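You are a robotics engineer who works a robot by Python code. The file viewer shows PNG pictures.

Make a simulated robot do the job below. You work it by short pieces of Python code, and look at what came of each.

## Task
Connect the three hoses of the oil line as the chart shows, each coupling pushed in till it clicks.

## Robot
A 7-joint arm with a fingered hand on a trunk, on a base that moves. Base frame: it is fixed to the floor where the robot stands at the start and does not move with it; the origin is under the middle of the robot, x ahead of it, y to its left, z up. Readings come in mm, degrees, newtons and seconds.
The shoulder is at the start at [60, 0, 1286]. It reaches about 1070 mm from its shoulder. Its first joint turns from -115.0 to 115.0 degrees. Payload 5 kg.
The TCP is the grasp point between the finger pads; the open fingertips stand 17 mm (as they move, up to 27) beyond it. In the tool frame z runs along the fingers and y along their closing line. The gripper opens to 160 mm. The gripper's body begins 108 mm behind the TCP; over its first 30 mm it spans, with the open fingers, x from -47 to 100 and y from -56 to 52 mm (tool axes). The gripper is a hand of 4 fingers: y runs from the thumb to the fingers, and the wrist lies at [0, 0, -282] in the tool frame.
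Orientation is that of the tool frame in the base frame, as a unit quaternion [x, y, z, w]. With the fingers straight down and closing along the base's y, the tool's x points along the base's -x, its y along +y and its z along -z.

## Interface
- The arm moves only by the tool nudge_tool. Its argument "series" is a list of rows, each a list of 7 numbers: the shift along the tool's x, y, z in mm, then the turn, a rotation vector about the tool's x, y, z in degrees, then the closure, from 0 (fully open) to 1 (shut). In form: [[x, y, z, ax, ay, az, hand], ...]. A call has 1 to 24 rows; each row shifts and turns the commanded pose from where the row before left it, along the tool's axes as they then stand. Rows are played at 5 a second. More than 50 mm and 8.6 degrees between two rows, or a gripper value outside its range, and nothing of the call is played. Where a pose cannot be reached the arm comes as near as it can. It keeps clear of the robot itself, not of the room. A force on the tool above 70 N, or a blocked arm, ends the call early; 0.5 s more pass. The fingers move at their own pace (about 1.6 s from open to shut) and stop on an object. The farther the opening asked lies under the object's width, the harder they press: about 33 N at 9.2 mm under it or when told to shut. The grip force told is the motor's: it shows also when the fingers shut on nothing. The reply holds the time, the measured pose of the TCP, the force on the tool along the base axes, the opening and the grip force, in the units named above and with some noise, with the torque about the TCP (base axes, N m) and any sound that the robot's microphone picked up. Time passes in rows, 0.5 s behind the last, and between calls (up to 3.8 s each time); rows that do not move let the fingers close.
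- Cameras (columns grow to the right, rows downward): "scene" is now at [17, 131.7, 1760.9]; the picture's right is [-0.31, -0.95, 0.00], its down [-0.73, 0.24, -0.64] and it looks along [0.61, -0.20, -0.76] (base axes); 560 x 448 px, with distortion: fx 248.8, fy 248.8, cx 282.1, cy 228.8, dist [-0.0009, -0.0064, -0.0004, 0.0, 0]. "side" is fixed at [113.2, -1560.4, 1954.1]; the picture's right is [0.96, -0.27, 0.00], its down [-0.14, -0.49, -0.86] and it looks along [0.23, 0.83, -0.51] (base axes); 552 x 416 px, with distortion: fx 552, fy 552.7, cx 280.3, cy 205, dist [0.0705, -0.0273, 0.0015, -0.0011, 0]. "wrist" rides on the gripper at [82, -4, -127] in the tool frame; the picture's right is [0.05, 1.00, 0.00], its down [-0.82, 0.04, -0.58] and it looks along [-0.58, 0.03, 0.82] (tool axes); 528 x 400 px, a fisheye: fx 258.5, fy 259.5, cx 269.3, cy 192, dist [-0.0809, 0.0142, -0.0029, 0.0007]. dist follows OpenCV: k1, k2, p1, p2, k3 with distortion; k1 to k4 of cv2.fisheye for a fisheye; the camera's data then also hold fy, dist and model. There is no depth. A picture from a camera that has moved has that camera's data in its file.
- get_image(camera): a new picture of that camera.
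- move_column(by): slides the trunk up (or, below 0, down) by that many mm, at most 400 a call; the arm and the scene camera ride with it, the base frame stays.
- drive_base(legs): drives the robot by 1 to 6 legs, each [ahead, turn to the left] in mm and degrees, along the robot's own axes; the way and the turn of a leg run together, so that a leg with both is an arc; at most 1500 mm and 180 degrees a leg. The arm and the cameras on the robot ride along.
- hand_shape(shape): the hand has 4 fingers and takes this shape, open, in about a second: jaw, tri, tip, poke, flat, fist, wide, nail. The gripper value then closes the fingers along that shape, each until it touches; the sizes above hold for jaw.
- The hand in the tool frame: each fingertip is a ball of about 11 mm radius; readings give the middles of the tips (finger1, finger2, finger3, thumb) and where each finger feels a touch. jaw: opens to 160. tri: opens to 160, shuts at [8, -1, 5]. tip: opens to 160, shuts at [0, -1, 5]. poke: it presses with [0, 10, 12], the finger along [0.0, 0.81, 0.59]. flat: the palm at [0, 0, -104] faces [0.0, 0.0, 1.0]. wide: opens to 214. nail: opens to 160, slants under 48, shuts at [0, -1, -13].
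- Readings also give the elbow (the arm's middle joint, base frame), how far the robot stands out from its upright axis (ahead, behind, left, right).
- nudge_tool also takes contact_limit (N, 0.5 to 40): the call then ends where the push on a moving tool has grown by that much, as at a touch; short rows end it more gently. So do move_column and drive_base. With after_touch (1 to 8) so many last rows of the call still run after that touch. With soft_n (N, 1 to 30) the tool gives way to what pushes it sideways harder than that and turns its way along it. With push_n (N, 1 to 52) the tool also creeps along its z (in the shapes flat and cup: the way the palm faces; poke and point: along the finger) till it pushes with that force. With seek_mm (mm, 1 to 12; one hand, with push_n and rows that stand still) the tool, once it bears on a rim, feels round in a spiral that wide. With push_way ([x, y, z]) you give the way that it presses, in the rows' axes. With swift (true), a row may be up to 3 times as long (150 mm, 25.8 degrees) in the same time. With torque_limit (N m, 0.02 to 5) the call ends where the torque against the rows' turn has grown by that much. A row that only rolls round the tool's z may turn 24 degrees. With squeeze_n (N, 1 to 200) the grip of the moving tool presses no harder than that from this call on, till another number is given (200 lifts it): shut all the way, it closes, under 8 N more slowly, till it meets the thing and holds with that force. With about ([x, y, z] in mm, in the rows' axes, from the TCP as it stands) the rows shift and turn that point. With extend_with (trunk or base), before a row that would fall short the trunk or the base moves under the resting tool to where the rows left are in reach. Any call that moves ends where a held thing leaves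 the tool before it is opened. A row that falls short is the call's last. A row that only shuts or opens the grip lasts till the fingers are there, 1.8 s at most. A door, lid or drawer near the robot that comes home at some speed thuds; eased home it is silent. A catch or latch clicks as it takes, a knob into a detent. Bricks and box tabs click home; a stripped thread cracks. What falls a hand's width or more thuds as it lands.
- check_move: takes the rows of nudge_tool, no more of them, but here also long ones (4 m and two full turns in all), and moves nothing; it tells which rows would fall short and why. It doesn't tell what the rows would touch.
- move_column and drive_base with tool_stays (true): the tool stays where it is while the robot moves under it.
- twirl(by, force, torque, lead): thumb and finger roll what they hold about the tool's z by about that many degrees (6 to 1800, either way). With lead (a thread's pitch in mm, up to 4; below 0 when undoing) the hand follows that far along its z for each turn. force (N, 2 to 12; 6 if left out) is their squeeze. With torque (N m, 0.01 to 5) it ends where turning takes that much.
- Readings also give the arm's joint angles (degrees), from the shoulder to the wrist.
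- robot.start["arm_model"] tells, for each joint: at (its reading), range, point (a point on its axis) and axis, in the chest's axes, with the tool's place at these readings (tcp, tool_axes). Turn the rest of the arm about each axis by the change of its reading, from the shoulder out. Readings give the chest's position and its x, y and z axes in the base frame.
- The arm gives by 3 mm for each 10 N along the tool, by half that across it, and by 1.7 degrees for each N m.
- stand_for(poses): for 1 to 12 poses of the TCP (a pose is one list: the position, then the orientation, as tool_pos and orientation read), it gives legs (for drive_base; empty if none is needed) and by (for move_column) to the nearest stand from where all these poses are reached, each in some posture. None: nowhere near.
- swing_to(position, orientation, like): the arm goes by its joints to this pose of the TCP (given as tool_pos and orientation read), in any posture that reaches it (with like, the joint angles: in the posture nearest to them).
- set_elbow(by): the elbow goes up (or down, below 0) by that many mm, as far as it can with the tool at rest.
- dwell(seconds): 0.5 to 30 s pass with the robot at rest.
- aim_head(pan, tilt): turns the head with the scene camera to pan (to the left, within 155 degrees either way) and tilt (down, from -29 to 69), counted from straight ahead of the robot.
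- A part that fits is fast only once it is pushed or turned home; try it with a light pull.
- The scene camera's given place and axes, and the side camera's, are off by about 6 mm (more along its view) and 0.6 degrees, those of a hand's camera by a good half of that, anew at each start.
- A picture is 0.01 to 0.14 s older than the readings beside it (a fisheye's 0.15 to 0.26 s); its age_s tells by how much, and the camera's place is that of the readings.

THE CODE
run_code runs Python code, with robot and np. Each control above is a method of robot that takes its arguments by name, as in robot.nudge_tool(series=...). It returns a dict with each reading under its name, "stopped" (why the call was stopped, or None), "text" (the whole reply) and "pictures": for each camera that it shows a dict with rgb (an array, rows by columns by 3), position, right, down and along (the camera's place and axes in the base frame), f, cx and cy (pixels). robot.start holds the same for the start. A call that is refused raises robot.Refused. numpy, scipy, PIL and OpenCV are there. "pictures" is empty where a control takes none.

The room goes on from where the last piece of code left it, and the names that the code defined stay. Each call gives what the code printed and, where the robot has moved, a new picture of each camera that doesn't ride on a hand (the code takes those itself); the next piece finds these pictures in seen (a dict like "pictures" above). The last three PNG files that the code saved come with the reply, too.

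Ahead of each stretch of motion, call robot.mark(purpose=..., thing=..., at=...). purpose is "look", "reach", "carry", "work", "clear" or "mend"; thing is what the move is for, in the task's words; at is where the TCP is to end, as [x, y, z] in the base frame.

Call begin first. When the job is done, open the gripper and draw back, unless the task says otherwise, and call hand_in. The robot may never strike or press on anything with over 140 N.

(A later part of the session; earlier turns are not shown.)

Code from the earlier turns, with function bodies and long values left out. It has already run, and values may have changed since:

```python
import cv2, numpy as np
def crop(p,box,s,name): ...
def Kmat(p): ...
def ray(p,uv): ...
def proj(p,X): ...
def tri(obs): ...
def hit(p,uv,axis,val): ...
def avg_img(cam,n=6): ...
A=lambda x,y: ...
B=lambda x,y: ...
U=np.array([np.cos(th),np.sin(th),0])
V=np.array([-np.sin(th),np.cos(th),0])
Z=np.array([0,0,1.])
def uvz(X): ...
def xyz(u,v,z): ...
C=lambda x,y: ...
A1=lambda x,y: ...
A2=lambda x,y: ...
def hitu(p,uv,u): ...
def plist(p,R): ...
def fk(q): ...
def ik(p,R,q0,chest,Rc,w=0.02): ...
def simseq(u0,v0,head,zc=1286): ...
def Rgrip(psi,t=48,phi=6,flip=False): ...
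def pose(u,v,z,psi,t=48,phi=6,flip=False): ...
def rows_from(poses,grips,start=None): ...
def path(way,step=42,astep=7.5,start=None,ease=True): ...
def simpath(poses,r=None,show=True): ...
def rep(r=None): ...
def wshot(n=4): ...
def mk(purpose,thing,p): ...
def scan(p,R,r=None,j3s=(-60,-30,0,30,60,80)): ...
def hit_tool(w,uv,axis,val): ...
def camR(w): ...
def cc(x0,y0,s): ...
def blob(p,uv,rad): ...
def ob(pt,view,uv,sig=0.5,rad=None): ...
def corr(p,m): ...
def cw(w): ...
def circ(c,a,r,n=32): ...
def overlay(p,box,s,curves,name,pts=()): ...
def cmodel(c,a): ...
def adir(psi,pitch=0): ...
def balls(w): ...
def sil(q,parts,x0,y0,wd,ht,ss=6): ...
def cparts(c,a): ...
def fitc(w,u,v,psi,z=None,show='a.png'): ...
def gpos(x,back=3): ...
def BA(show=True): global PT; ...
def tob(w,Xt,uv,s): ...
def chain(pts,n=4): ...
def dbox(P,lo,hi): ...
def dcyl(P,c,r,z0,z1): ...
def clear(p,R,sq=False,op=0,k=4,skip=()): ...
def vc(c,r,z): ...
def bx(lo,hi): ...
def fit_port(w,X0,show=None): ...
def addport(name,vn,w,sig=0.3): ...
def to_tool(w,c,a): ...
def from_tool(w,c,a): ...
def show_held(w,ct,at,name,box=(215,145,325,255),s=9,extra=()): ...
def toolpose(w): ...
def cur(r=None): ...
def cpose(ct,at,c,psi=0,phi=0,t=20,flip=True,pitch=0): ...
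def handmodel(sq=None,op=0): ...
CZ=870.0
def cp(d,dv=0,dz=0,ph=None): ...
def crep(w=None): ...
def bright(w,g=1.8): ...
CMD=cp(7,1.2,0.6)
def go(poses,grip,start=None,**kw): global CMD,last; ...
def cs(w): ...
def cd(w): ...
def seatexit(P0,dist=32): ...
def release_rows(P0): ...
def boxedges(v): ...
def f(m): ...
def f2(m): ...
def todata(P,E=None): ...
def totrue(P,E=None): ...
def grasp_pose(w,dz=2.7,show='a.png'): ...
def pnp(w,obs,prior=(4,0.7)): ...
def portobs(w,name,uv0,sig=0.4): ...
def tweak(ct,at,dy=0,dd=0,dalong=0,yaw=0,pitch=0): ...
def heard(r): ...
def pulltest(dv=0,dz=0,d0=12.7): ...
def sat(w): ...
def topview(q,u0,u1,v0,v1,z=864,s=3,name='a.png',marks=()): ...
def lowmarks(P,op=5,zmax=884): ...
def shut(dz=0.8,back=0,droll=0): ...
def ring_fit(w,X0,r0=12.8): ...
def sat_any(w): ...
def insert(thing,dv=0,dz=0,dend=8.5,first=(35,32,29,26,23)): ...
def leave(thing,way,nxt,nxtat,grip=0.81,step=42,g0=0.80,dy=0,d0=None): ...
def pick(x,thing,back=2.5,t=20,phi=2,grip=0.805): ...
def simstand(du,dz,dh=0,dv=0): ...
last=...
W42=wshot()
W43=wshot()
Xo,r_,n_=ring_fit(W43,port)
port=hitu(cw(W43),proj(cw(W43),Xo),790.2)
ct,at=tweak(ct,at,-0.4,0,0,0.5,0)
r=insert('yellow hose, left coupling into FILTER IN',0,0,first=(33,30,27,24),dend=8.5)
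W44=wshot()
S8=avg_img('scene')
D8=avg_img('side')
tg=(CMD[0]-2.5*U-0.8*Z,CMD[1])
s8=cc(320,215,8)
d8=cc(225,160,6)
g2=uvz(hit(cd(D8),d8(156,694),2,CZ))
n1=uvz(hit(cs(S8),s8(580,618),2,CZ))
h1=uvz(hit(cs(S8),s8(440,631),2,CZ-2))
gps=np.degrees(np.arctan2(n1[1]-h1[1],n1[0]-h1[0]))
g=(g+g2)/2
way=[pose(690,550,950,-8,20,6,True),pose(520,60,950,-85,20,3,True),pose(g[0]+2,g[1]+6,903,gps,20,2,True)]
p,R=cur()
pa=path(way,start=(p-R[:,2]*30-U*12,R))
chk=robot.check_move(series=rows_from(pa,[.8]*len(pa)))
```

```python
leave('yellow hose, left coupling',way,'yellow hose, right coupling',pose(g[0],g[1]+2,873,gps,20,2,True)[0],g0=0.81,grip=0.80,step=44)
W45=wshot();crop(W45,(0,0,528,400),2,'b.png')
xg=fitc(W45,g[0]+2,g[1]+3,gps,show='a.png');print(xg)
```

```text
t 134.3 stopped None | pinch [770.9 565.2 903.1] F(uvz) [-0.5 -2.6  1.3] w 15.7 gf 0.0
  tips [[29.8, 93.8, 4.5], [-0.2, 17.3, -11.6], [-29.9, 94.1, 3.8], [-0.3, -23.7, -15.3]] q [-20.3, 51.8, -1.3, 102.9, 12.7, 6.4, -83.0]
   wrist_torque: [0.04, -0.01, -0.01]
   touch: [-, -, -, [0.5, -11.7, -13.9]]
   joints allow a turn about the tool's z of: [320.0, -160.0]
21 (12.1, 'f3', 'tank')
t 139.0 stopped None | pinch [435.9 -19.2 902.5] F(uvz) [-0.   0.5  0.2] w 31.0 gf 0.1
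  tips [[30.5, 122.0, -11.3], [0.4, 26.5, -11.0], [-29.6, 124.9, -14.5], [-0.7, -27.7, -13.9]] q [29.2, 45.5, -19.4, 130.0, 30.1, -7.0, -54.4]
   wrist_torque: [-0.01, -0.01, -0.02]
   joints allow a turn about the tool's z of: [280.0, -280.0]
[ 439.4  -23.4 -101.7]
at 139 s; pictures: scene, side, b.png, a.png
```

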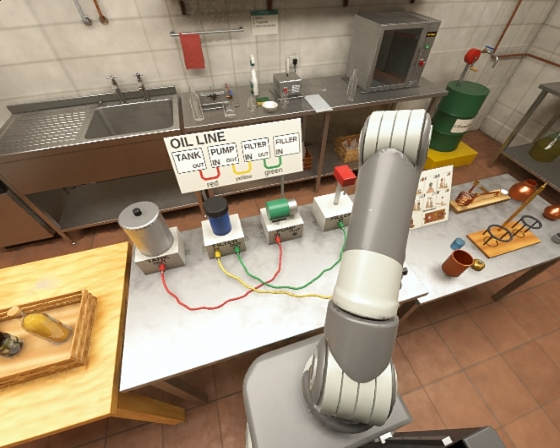

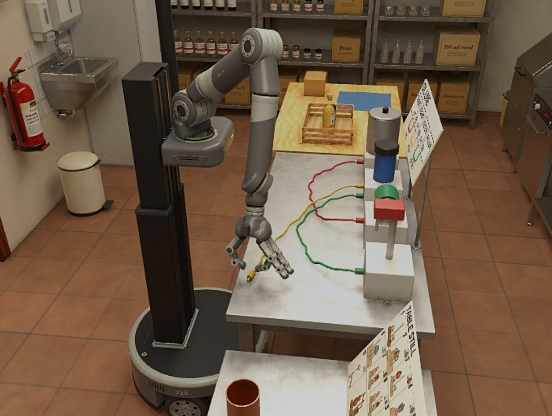

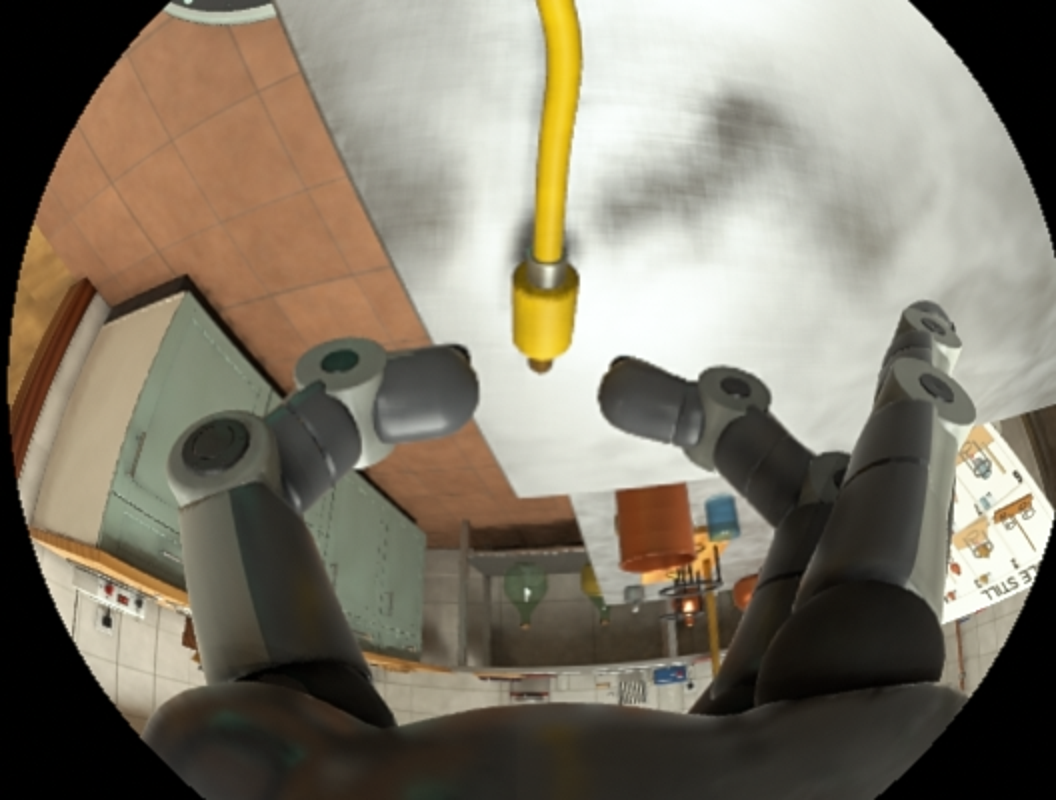

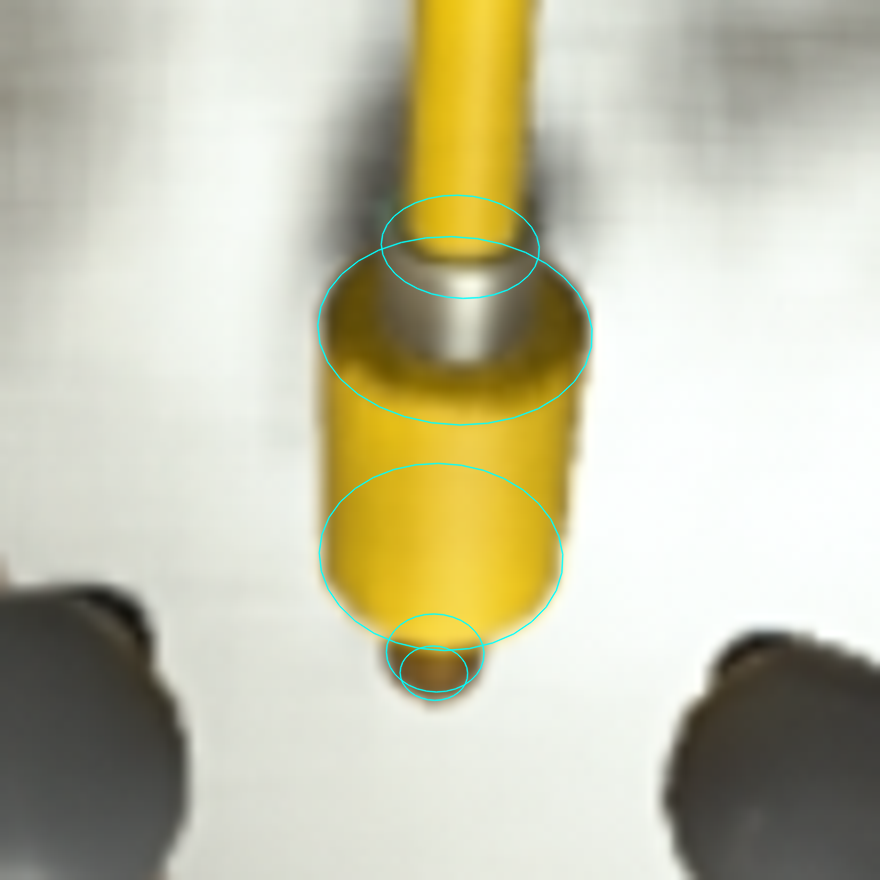

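```python
ok=pick(xg,'yellow hose, right coupling',phi=2)
W46=wshot()
if ok:
    ct,at=grasp_pose(W46)
    port=PT['pumpOUT'].copy();T_,FL_,phi=20,True,46
    p,R=CMD
    lift=[(p+Z*dz,R) for dz in (4,12,24)]
    way=[cpose(ct,at,xyz(490,10,950),-80,10,20),cpose(ct,at,xyz(640,170,965),-22,34,20),cpose(ct,at,xyz(698,218,922),-3,44,20),cp(66,0,4)]
    pa=lift+path(way,step=30,astep=7,start=lift[-1]);pa.append(pa[-1]);print(len(pa))
    print([clear(*a,(94,94),k=1)[0][0] for a in pa])
    print(robot.check_move(series=rows_from(pa[:-2]+[cp(10)],[1]*(len(pa)-1))[:24])['text']);simpath(pa[::2]+[cp(10)])
    for ph in (46,48): print(clear(*cpose(ct,at,port-13*U,0,ph,20),(93,94),k=7))
```

```text
t 141.5 stopped stopped in row 7: the force on the tool changed by as much as was asked; the commanded pose now lies on the row's line, as far along as the tool got | pinch [439.2 -18.4 872.6] F(uvz) [-0.5  0.1  1.3] w 31.4 gf 0.0
  tips [[29.6, 124.3, -16.1], [0.4, 26.5, -11.0], [-29.6, 124.9, -14.5], [-0.7, -27.7, -13.9]] q [32.0, 49.8, -15.8, 127.9, 32.2, -10.6, -54.6]
   wrist_torque: [0.01, 0.05, -0.01]
   touch: [-, -, -, [8.4, -20.4, -1.7]]
   joints allow a turn about the tool's z of: [280.0, -280.0]
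   stopped in row 7: the force on the tool changed by as much as was asked; the commanded pose now lies on the row's line, as far along as the tool got
touch z 874.1
t 143.7 stopped None | pinch [442.3 -18.6 874.7] F(uvz) [ 1.1 -0.9  4.6] w 12.9 gf 19.9
  tips [[29.8, 120.2, -11.2], [-0.1, 15.8, -12.8], [-29.5, 105.8, 0.0], [-0.1, -21.2, -15.0]] q [32.7, 49.5, -15.0, 128.2, 31.9, -11.7, -54.2]
   mean force: [1.46, -1.05, 3.27]
   wrist_torque: [-0.19, -0.49, -0.16]
   touch: [[32.4, 121.1, -3.1], [-0.1, 6.6, -12.9], -, [0.0, -10.6, -14.2]]
   joints allow a turn about the tool's z of: [280.0, -280.0]
on table [ 442.9  -23.2 -101.2] hand psi -102.7 ct [-2.3 -1.7 -9.2] at [-0.939, 0.009, 0.342]
22
[-17.3, -9.3, 2.7, 11.0, 31.6, 52.2, 68.4, 78.0, 77.6, 77.2, 76.6, 76.0, 75.4, 74.8, 74.2, 70.6, 60.0, 44.2, 28.1, 11.3, 4.4, 4.4]
every row is in reach
fingertips at the last pose, as now bent (base frame): [[812.0, -2.0, 975.0], [803.0, -87.0, 908.0], [860.0, -41.0, 970.0], [792.0, -111.0, 883.0]]
0 [440.2 -24.9 865.2] [ 32.2  49.3 -16.  128.   31.7 -10.4 -54.9] 0.0 [ 454.9  175.6 1510.8]
1 [440.2 -24.9 885.2] [ 30.3  46.4 -18.2 129.2  31.4  -7.9 -56. ] 0.0 [ 449.3  189.1 1526.9]
2 [462.5 -10.4 908.6] [ 35.9  40.8 -11.8 132.9  24.9 -12.3 -57.7] 0.0 [ 415.3  181.7 1554.9]
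3 [494.5  12.6 937.6] [ 45.6  35.   -1.5 136.5  13.4 -15.4 -59.3] 0.0 [ 368.6  170.5 1581.9]
4 [526.9  46.8 944.8] [ 58.4  34.6  11.9 137.4  -0.  -15.3 -60.3] 0.0 [ 330.7  141.9 1584. ]
5 [559.5  82.9 948.6] [ 70.9  37.9  25.4 136.2 -12.8 -12.3 -63.4] 0.0 [ 295.9  105.4 1570.7]
6 [592.1 119.  952.3] [ 81.2  44.7  37.7 133.3 -23.6  -5.9 -70. ] 0.0 [ 262.5   63.3 1540.5]
7 [624.7 155.1 956. ] [ 87.8  54.3  47.8 128.7 -31.6   3.9 -80.5] 0.0 [ 236.2   21.4 1491.4]
8 [658.4 189.2 946.7] [ 89.   66.9  54.2 120.5 -36.2  17.5 -94.9] 0.0 [ 233.6  -14.4 1418.2]
9 [694.6 219.  920.2] [  84.7   79.8   57.3  107.5  -38.3   33.9 -111.1] 0.0 [ 264.   -29.4 1335.1]
10 [725.5 228.7 899.1] [  79.7   86.6   58.6   96.9  -39.    43.5 -119.7] 0.0 [ 297.9  -24.  1289.7]
11 [781.5 228.7 895.1] [  72.6   89.1   60.    86.6  -38.8   47.4 -120.5] 0.0 [ 344.    -6.9 1273.7]
[(-4.1, 'f3', 'pump'), (0.4, 'thumb', 'table'), (2.9, 'f3', 'motor'), (5.8, 'thumb', 'pump'), (6.9, 'f2', 'pump'), (22.4, 'body', 'filler'), (28.1, 'f1', 'pump')]
[(-1.7, 'f3', 'pump'), (-1.0, 'thumb', 'table'), (2.9, 'f3', 'motor'), (5.8, 'thumb', 'pump'), (6.9, 'f2', 'pump'), (20.3, 'body', 'filler'), (28.1, 'f1', 'pump')]
at 144 s; pictures: scene, side, a.png
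```

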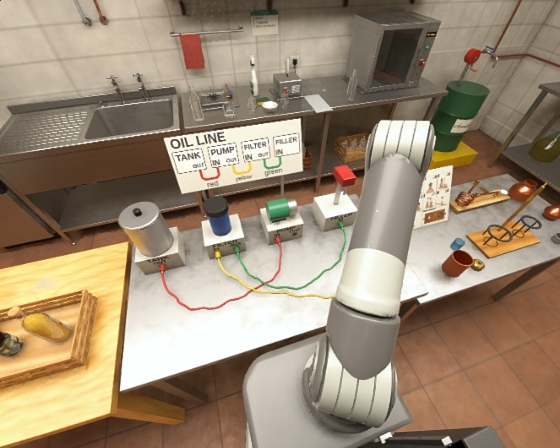

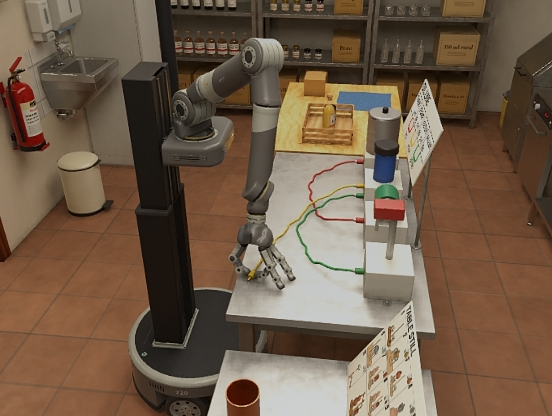

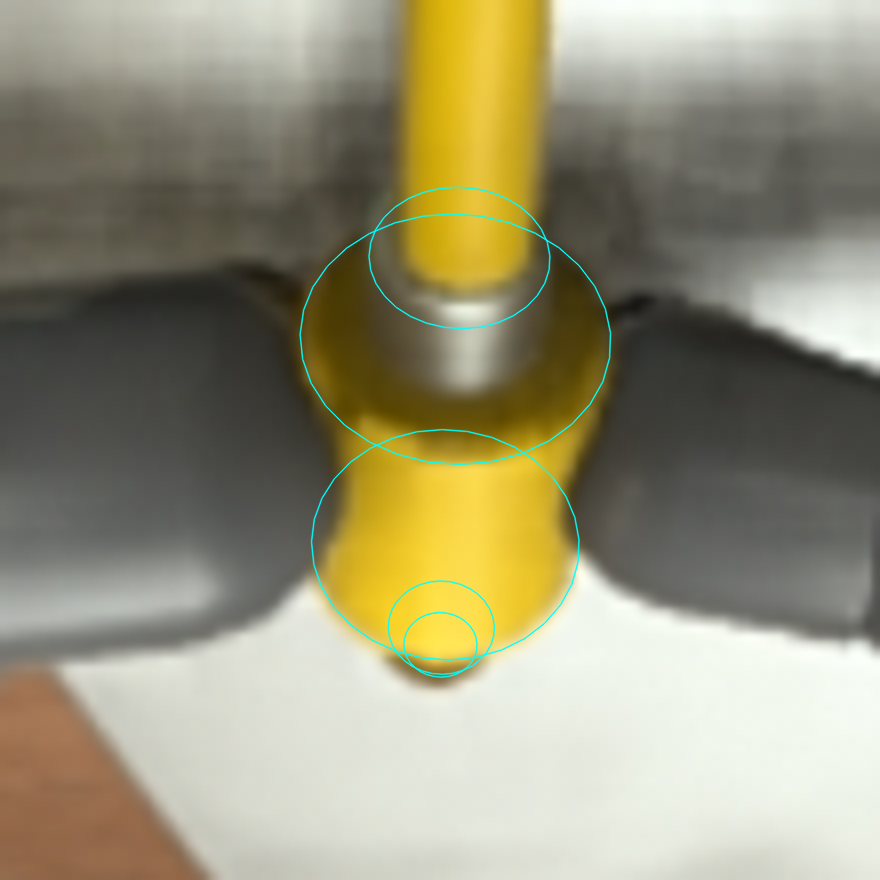

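```python
mk('carry','yellow hose, right coupling to PUMP OUT',cp(15)[0])
go(pa,1.0,start=CMD);rep();crep()
W47=wshot();crop(bright(W47,1.4),(0,0,528,400),2,'b.png')
show_held(bright(W47,1.5),ct,at,'a.png',box=(205,145,335,275),s=8,extra=[circ(port,U,13),circ(port,U,5)])
```

```text
t 148.5 stopped None | pinch [722.2 220.3 903.7] F(uvz) [ 0.3  0.7 -0.2] w 12.3 gf 9.4
  tips [[30.1, 94.7, 5.6], [0.6, 15.0, -12.3], [-29.8, 93.2, 4.2], [-0.1, -21.2, -15.0]] q [80.6, 89.1, 60.8, 96.9, -44.9, 44.6, -116.0]
   wrist_torque: [0.0, -0.01, -0.03]
   touch: [-, [0.4, 7.5, -12.4], -, [0.6, -11.2, -12.5]]
   joints allow a turn about the tool's z of: [360.0, -60.0]
  coupling centre rel port [-63.9   2.6   1.6] nose [-34.4   2.6   1.5] axis yaw/pitch [ 0.1 -0.1]
at 148 s; pictures: scene, side, b.png, a.png
```

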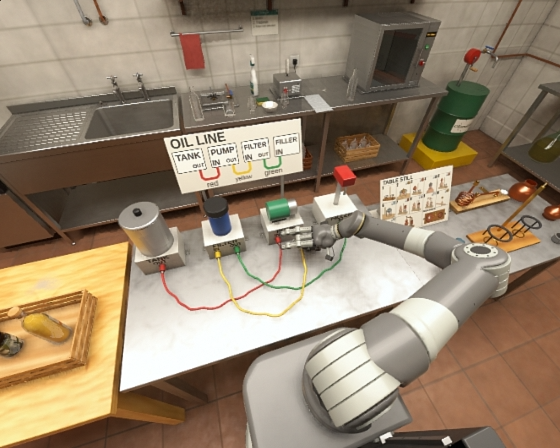

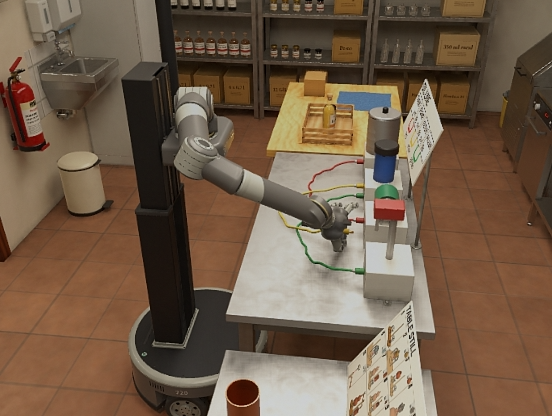

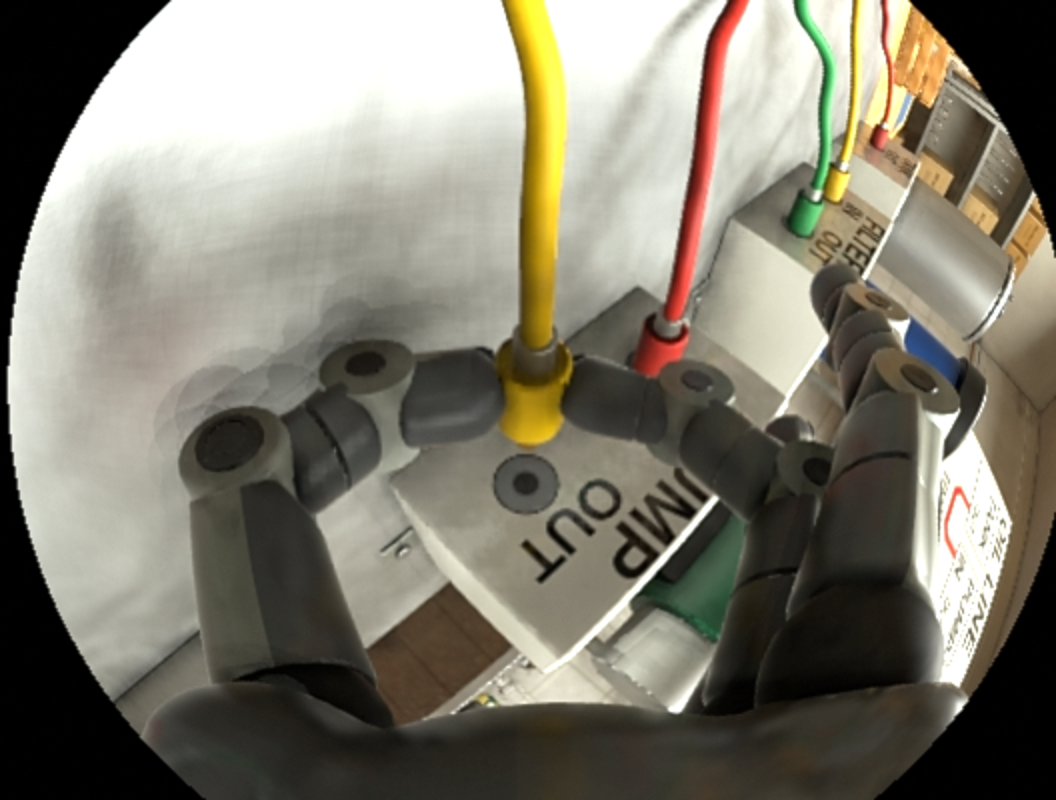

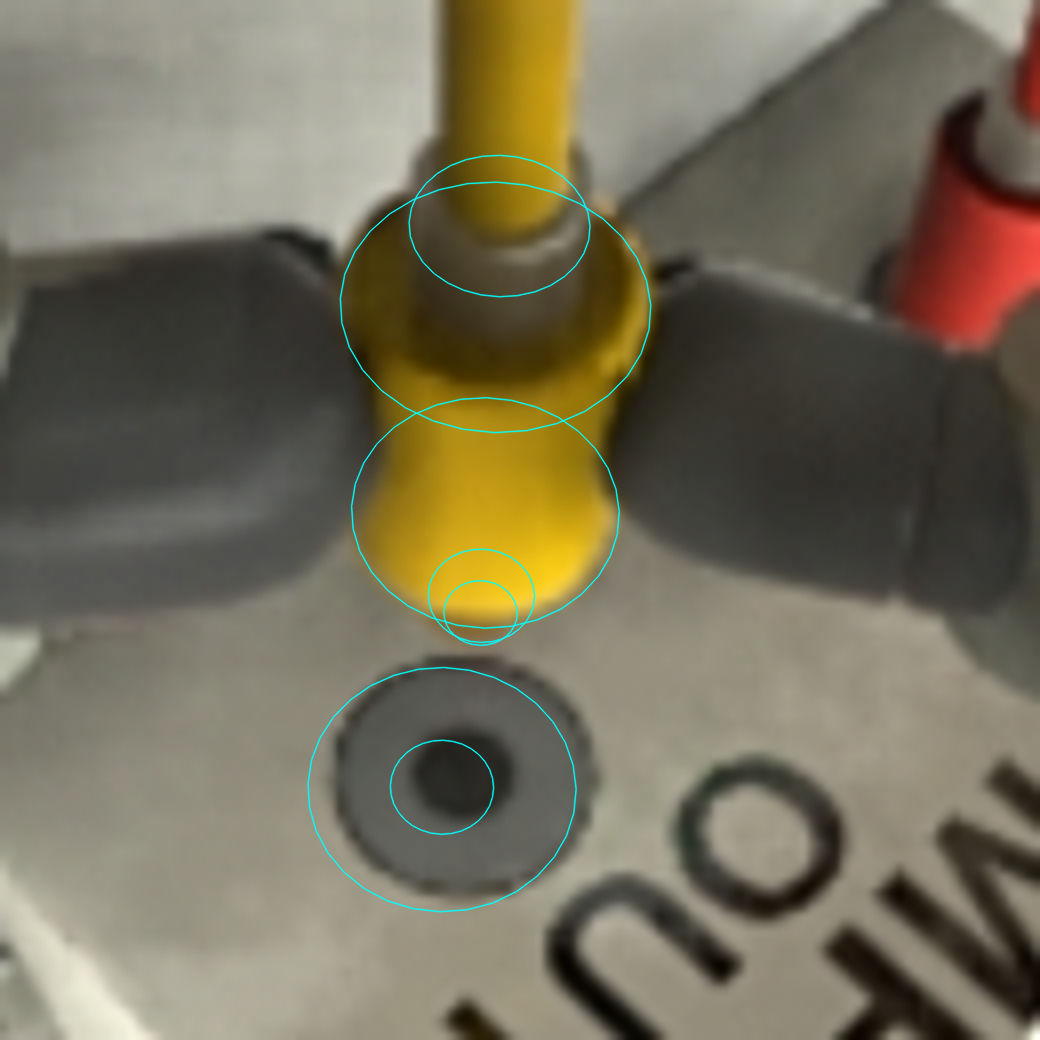

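```python
import inspect
print(phi,T_,FL_,uvz(port),ct,at)
```

```text
46 20 True [790.5 220.8 900.5] [-2.3 -1.7 -9.2] [-0.9  0.   0.3]
at 148 s; pictures: none, as the robot has not moved
```

```python
Xo,r_,n_=ring_fit(W47,port+2.5*V);print(uvz(Xo),r_,n_)
port=Xo.copy()
ct,at=tweak(ct,at,0.1,-1.2,0,-0.2,1.3)
phi=47
print([clear(*cp(d),(125,125),op=0,k=3) for d in (50,36,14)])
mk('carry','yellow hose, right coupling to PUMP OUT',cp(36)[0])
pa=path([cp(50,0,0.8),cp(36)],step=11,astep=3);pa.append(pa[-1]);go(pa,1.0);rep();crep()
W48=wshot();show_held(bright(W48,1.5),ct,at,'a.png',extra=[circ(port,U,13),circ(port,U,5)])
Xo,r_,n_=ring_fit(W48,port);print(uvz(Xo),uvz(Xo)-uvz(port),r_,n_)
```

```text
[790.5 223.2 901. ] 13.327636822281187 55
[[(0.9, 'thumb', 'table'), (41.4, 'f3', 'pump'), (41.9, 'thumb', 'pump')], [(0.9, 'thumb', 'table'), (27.9, 'thumb', 'pump'), (29.3, 'f2', 'pump')], [(0.9, 'thumb', 'table'), (5.9, 'thumb', 'pump'), (7.3, 'f2', 'pump')]]
t 150.0 stopped None | pinch [750.9 218.8 903.9] F(uvz) [-1.  -0.5 -0.2] w 12.3 gf 8.8
  tips [[30.1, 94.7, 5.6], [0.6, 15.0, -12.3], [-30.1, 95.1, 4.6], [-0.2, -21.2, -13.3]] q [76.3, 90.6, 61.9, 90.0, -44.2, 49.5, -118.4]
   wrist_torque: [0.0, -0.01, -0.03]
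   touch: [-, [0.0, 6.9, -11.5], -, [0.1, -10.9, -13.4]]
   joints allow a turn about the tool's z of: [360.0, -60.0]
  coupling centre rel port [-35.8  -1.   -0.1] nose [-6.3 -1.  -0.2] axis yaw/pitch [ 0.1 -0.1]
[790.5 222.9 901.4] [-0.  -0.4  0.4] 13.252777798154414 37
at 150 s; pictures: scene, side, a.png
```

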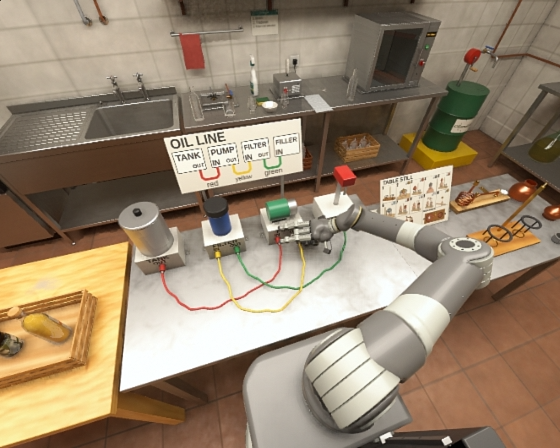

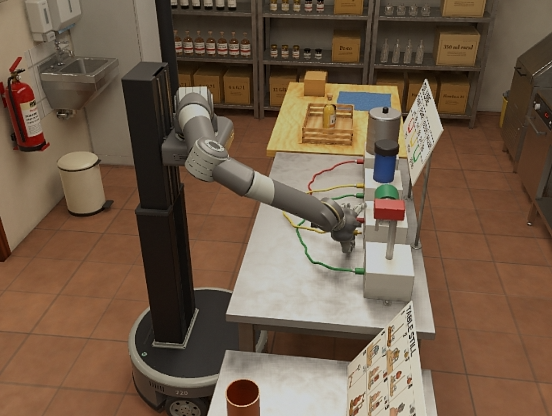

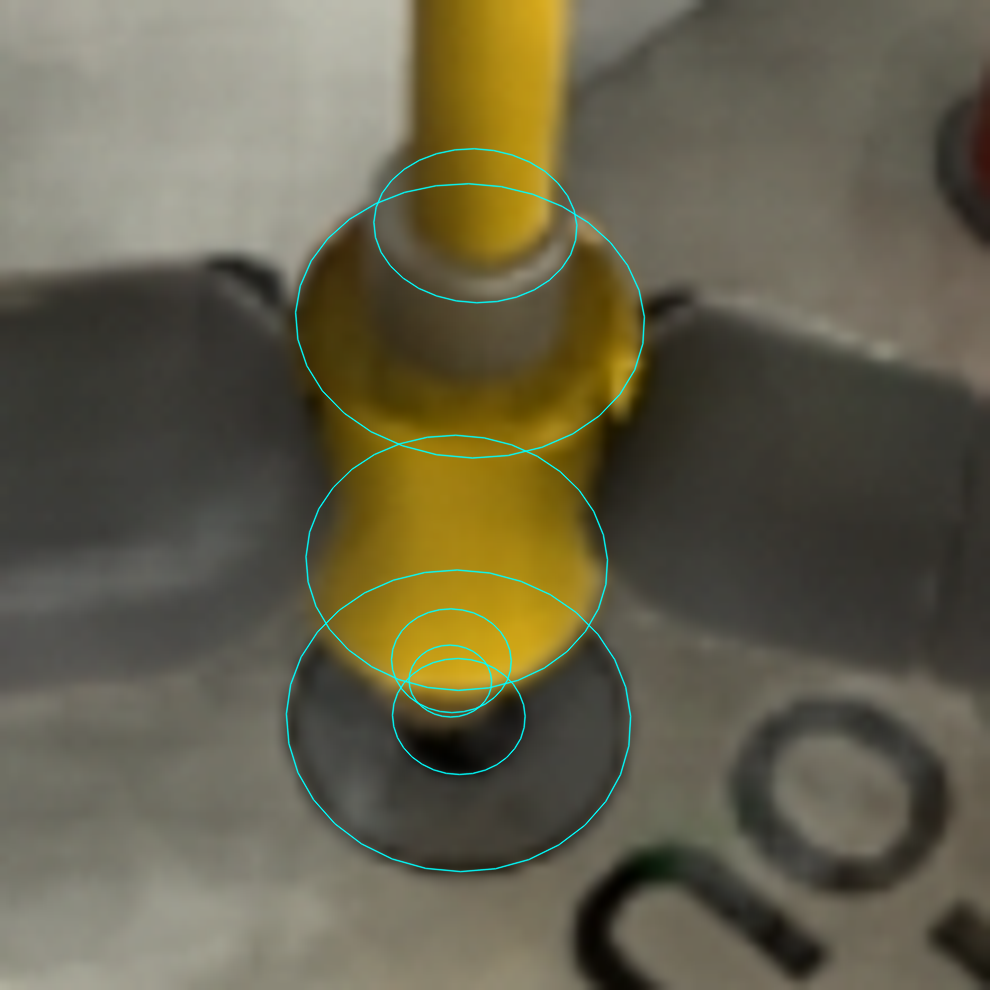

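```python
port=Xo.copy()
r=insert('yellow hose, right coupling into PUMP OUT',0.3,0,first=(33,30,27,24),dend=8.5)
print(heard(r))
W49=wshot();show_held(bright(W49,1.5),ct,at,'a.png',extra=[circ(port,U,13),circ(port,U,5)])
```

```text
t 151.1 stopped None | pinch [762.4 221.1 903.5] F(uvz) [-1.5  0.3 -0.3] w 11.9 gf 13.9
  tips [[30.1, 94.7, 5.6], [0.6, 15.0, -12.3], [-29.8, 94.7, 3.1], [-0.2, -21.2, -13.3]] q [74.8, 90.9, 62.3, 88.1, -44.0, 50.2, -118.5]
   wrist_torque: [0.05, -0.04, 0.05]
   touch: [-, [0.3, 7.1, -12.3], [-28.0, 87.9, 11.6], [0.4, -10.8, -13.1]]
   joints allow a turn about the tool's z of: [360.0, -60.0]
  coupling centre rel port [-24.7   1.1   0.6] nose [4.8 1.2 0.5] axis yaw/pitch [ 0.1 -0.1]
t 152.8 stopped None | pinch [773.8 220.7 903.4] F(uvz) [-9.8 -1.2 -1.4] w 12.0 gf 19.9
  tips [[30.1, 94.7, 5.6], [0.6, 15.0, -12.3], [-29.8, 94.7, 3.1], [-0.4, -20.4, -15.2]] q [73.1, 91.6, 62.6, 85.5, -43.7, 51.3, -119.1]
   wrist_torque: [0.0, -0.1, -0.12]
   touch: [-, [0.5, 7.2, -11.5], [-27.4, 88.1, 10.8], [0.7, -11.0, -12.9]]
   joints allow a turn about the tool's z of: [360.0, -60.0]
   heard: snap
  coupling centre rel port [-12.6   1.1  -0.1] nose [16.9  1.1 -0.1] axis yaw/pitch [-0.  -0.1]
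['heard: snap']
at 153 s; pictures: scene, side, a.png
```

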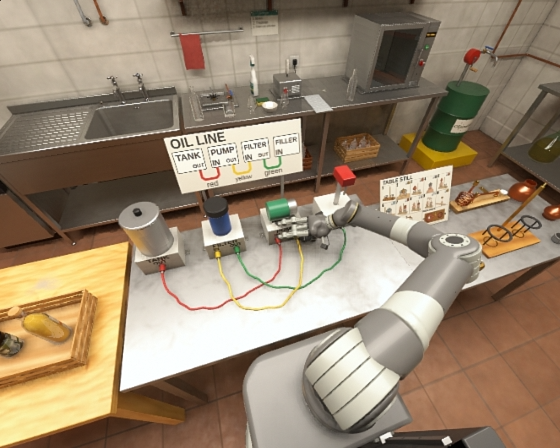

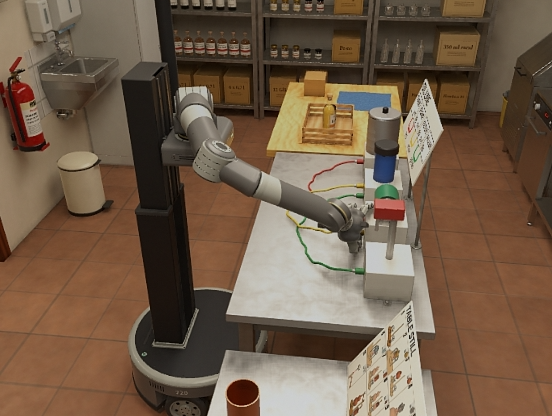

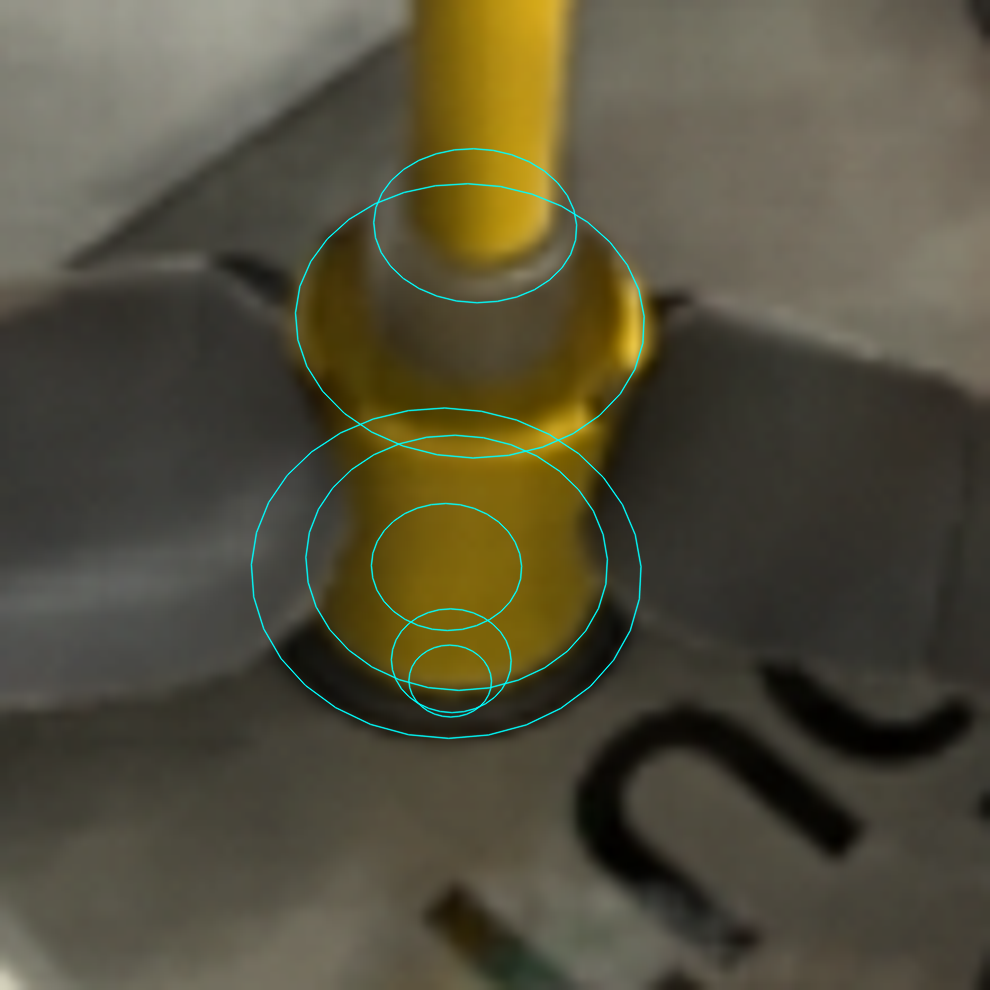

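```python
pulltest(0.3,0,13.3)
W50=wshot();show_held(bright(W50,1.5),ct,at,'a.png',extra=[circ(port,U,13),circ(port,U,5)])
```

```text
t 153.8 stopped None | pinch [773.6 221.  903.3] F(uvz) [6.7 1.8 0.5] w 10.9 gf 20.6
  tips [[30.1, 94.7, 5.6], [0.6, 15.0, -12.3], [-29.8, 94.7, 3.1], [0.7, -21.0, -13.7]] q [73.5, 91.3, 62.6, 86.1, -43.7, 51.0, -119.0]
   mean force: [6.38, -2.22, -0.39]
   wrist_torque: [0.07, 0.04, 0.1]
   touch: [-, [0.3, 7.1, -12.0], [-27.4, 88.0, 11.1], [1.8, -10.9, -12.9]]
   joints allow a turn about the tool's z of: [360.0, -60.0]
  coupling centre rel port [-13.3   0.8   0.5] nose [16.2  0.8  0.6] axis yaw/pitch [-0.  0.]
at 154 s; pictures: scene, side, a.png
```

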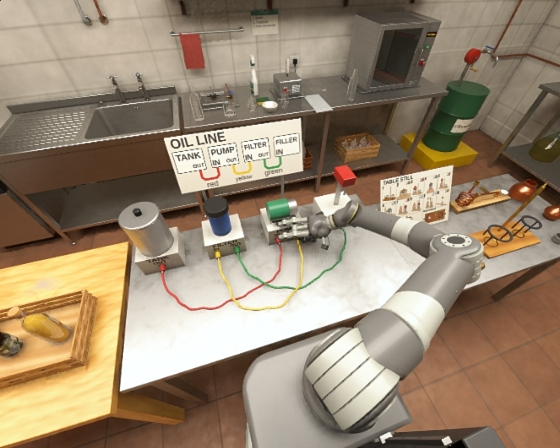

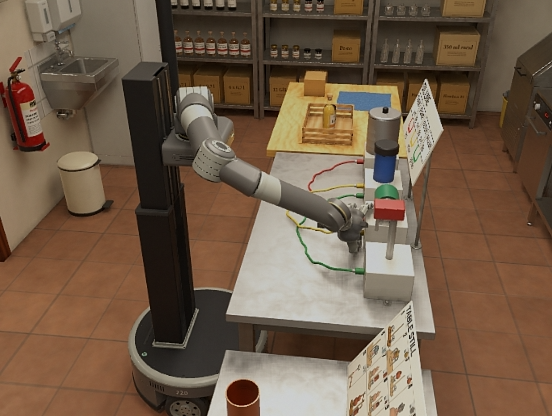

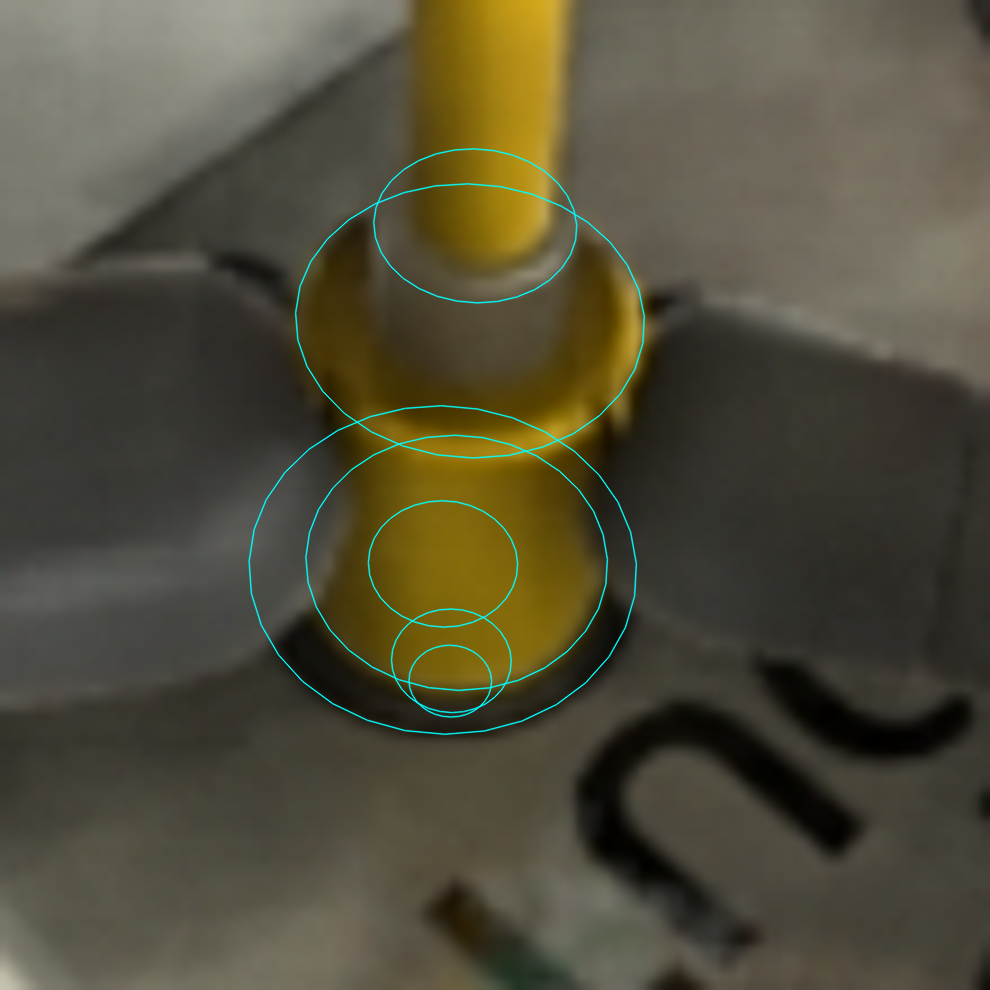

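```python
p,R=cur()
ex=[(p-R[:,2]*9-U*3,R),(p-R[:,2]*30-U*12,R)]
way=[pose(700,190,965,0,20,35,True),pose(610,120,1070,0,20,15,True)]
pa=ex+path(way,step=42,astep=7.5,start=ex[-1]);pa.append(pa[-1])
for a in pa: print(uvz(a[0]),clear(*a,(125,125),op=5,k=2),clear(*a,(125,125),op=70,k=1))
gs=[0.83]*2+[0.8]*3+list(np.linspace(0.6,0,len(pa)-5))
print(robot.check_move(series=rows_from(pa,gs,None))['text'])
```

```text
[772.8 224.7 903.1] [(3.9, 'thumb', 'table'), (11.2, 'thumb', 'pump')] [(-43.6, 'thumb', 'table')]
[757.  210.2 916.7] [(17.5, 'thumb', 'table'), (26.9, 'thumb', 'pump')] [(-30.0, 'thumb', 'table')]
[745.2 207.5 925.6] [(28.8, 'thumb', 'table'), (38.9, 'thumb', 'pump')] [(-16.6, 'thumb', 'table')]
[716.5 199.2 948.3] [(57.5, 'thumb', 'table'), (68.5, 'thumb', 'pump')] [(17.7, 'thumb', 'table')]
[690.9 186.1 972.3] [(87.0, 'thumb', 'table'), (96.7, 'thumb', 'pump')] [(52.7, 'thumb', 'table')]
[668.2 168.4 997.6] [(117.3, 'thumb', 'table'), (123.1, 'block', 'fillhead')] [(87.9, 'thumb', 'table')]
[ 645.9  150.2 1023.1] [(142.1, 'block', 'fillhead'), (147.6, 'thumb', 'table')] [(123.3, 'thumb', 'table')]
[ 623.6  132.  1048.5] [(166.2, 'block', 'fillhead'), (174.9, 'body', 'fillhead')] [(158.9, 'thumb', 'table')]
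[ 614.7  124.7 1058.7] [(177.1, 'block', 'fillhead'), (182.6, 'thumb', 'fillhead')] [(173.2, 'thumb', 'table')]
[ 614.7  124.7 1058.7] [(177.1, 'block', 'fillhead'), (182.6, 'thumb', 'fillhead')] [(173.2, 'thumb', 'table')]
every row is in reach
fingertips at the last pose, as now bent (base frame): [[624.0, -25.0, 1068.0], [612.0, -110.0, 1073.0], [674.0, -51.0, 1089.0], [598.0, -142.0, 1066.0]]
at 154 s; pictures: scene, side
```

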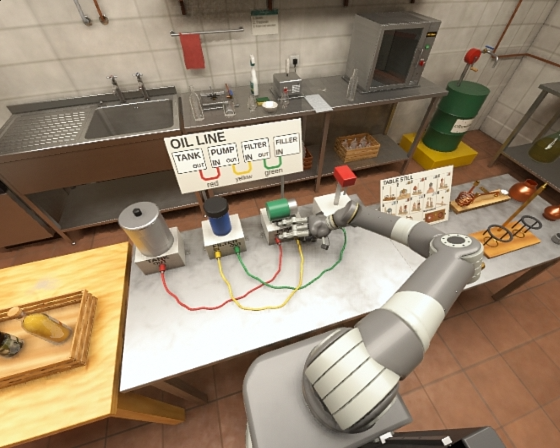

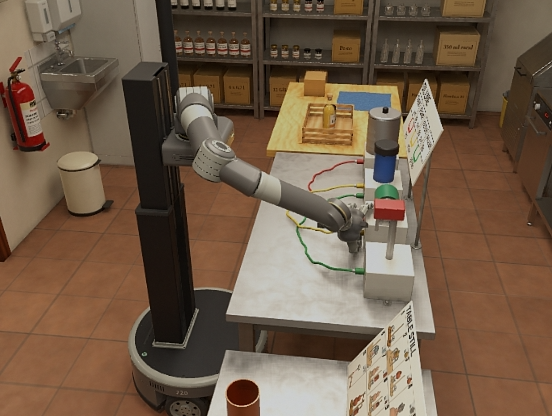

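```python
way=[pose(700,190,965,0,20,35,True),pose(560,110,1080,0,20,15,True)]
mk('clear','yellow hose, right coupling',way[-1][0])
p,R=cur()
go([(p+R[:,1]*0.8,R)],0.83,start=CMD);rep()
p,R=cur()
if last['width']>18 and not last['stopped']:
    ex=[(p-R[:,2]*9-U*3,R),(p-R[:,2]*30-U*12,R)]
    pa=ex+path(way,step=42,astep=7.5,start=ex[-1]);pa.append(pa[-1])
    gs=[0.83]*2+[0.8]*2+list(np.linspace(0.65,0,len(pa)-6))+[0,0]
    print(len(pa),np.round(gs,2))
    go(pa,gs);rep()
W51=wshot()
from PIL import Image
Image.fromarray(W51['rgb']).resize((1056,800),Image.LANCZOS).save('a.png')
```

```text
t 154.5 stopped None | pinch [773.2 221.2 905.3] F(uvz) [0.2 0.3 0.3] w 14.8 gf 0.1
  tips [[30.1, 94.7, 5.6], [0.7, 16.9, -11.7], [-30.2, 95.2, 5.1], [-0.1, -23.9, -13.8]] q [73.4, 91.2, 62.5, 86.1, -43.6, 51.0, -118.9]
   wrist_torque: [0.02, -0.02, 0.02]
   touch: [-, -, [-27.5, 86.5, 11.2], [1.3, -11.5, -12.0]]
   joints allow a turn about the tool's z of: [360.0, -60.0]
at 155 s; pictures: scene, side, a.png
```

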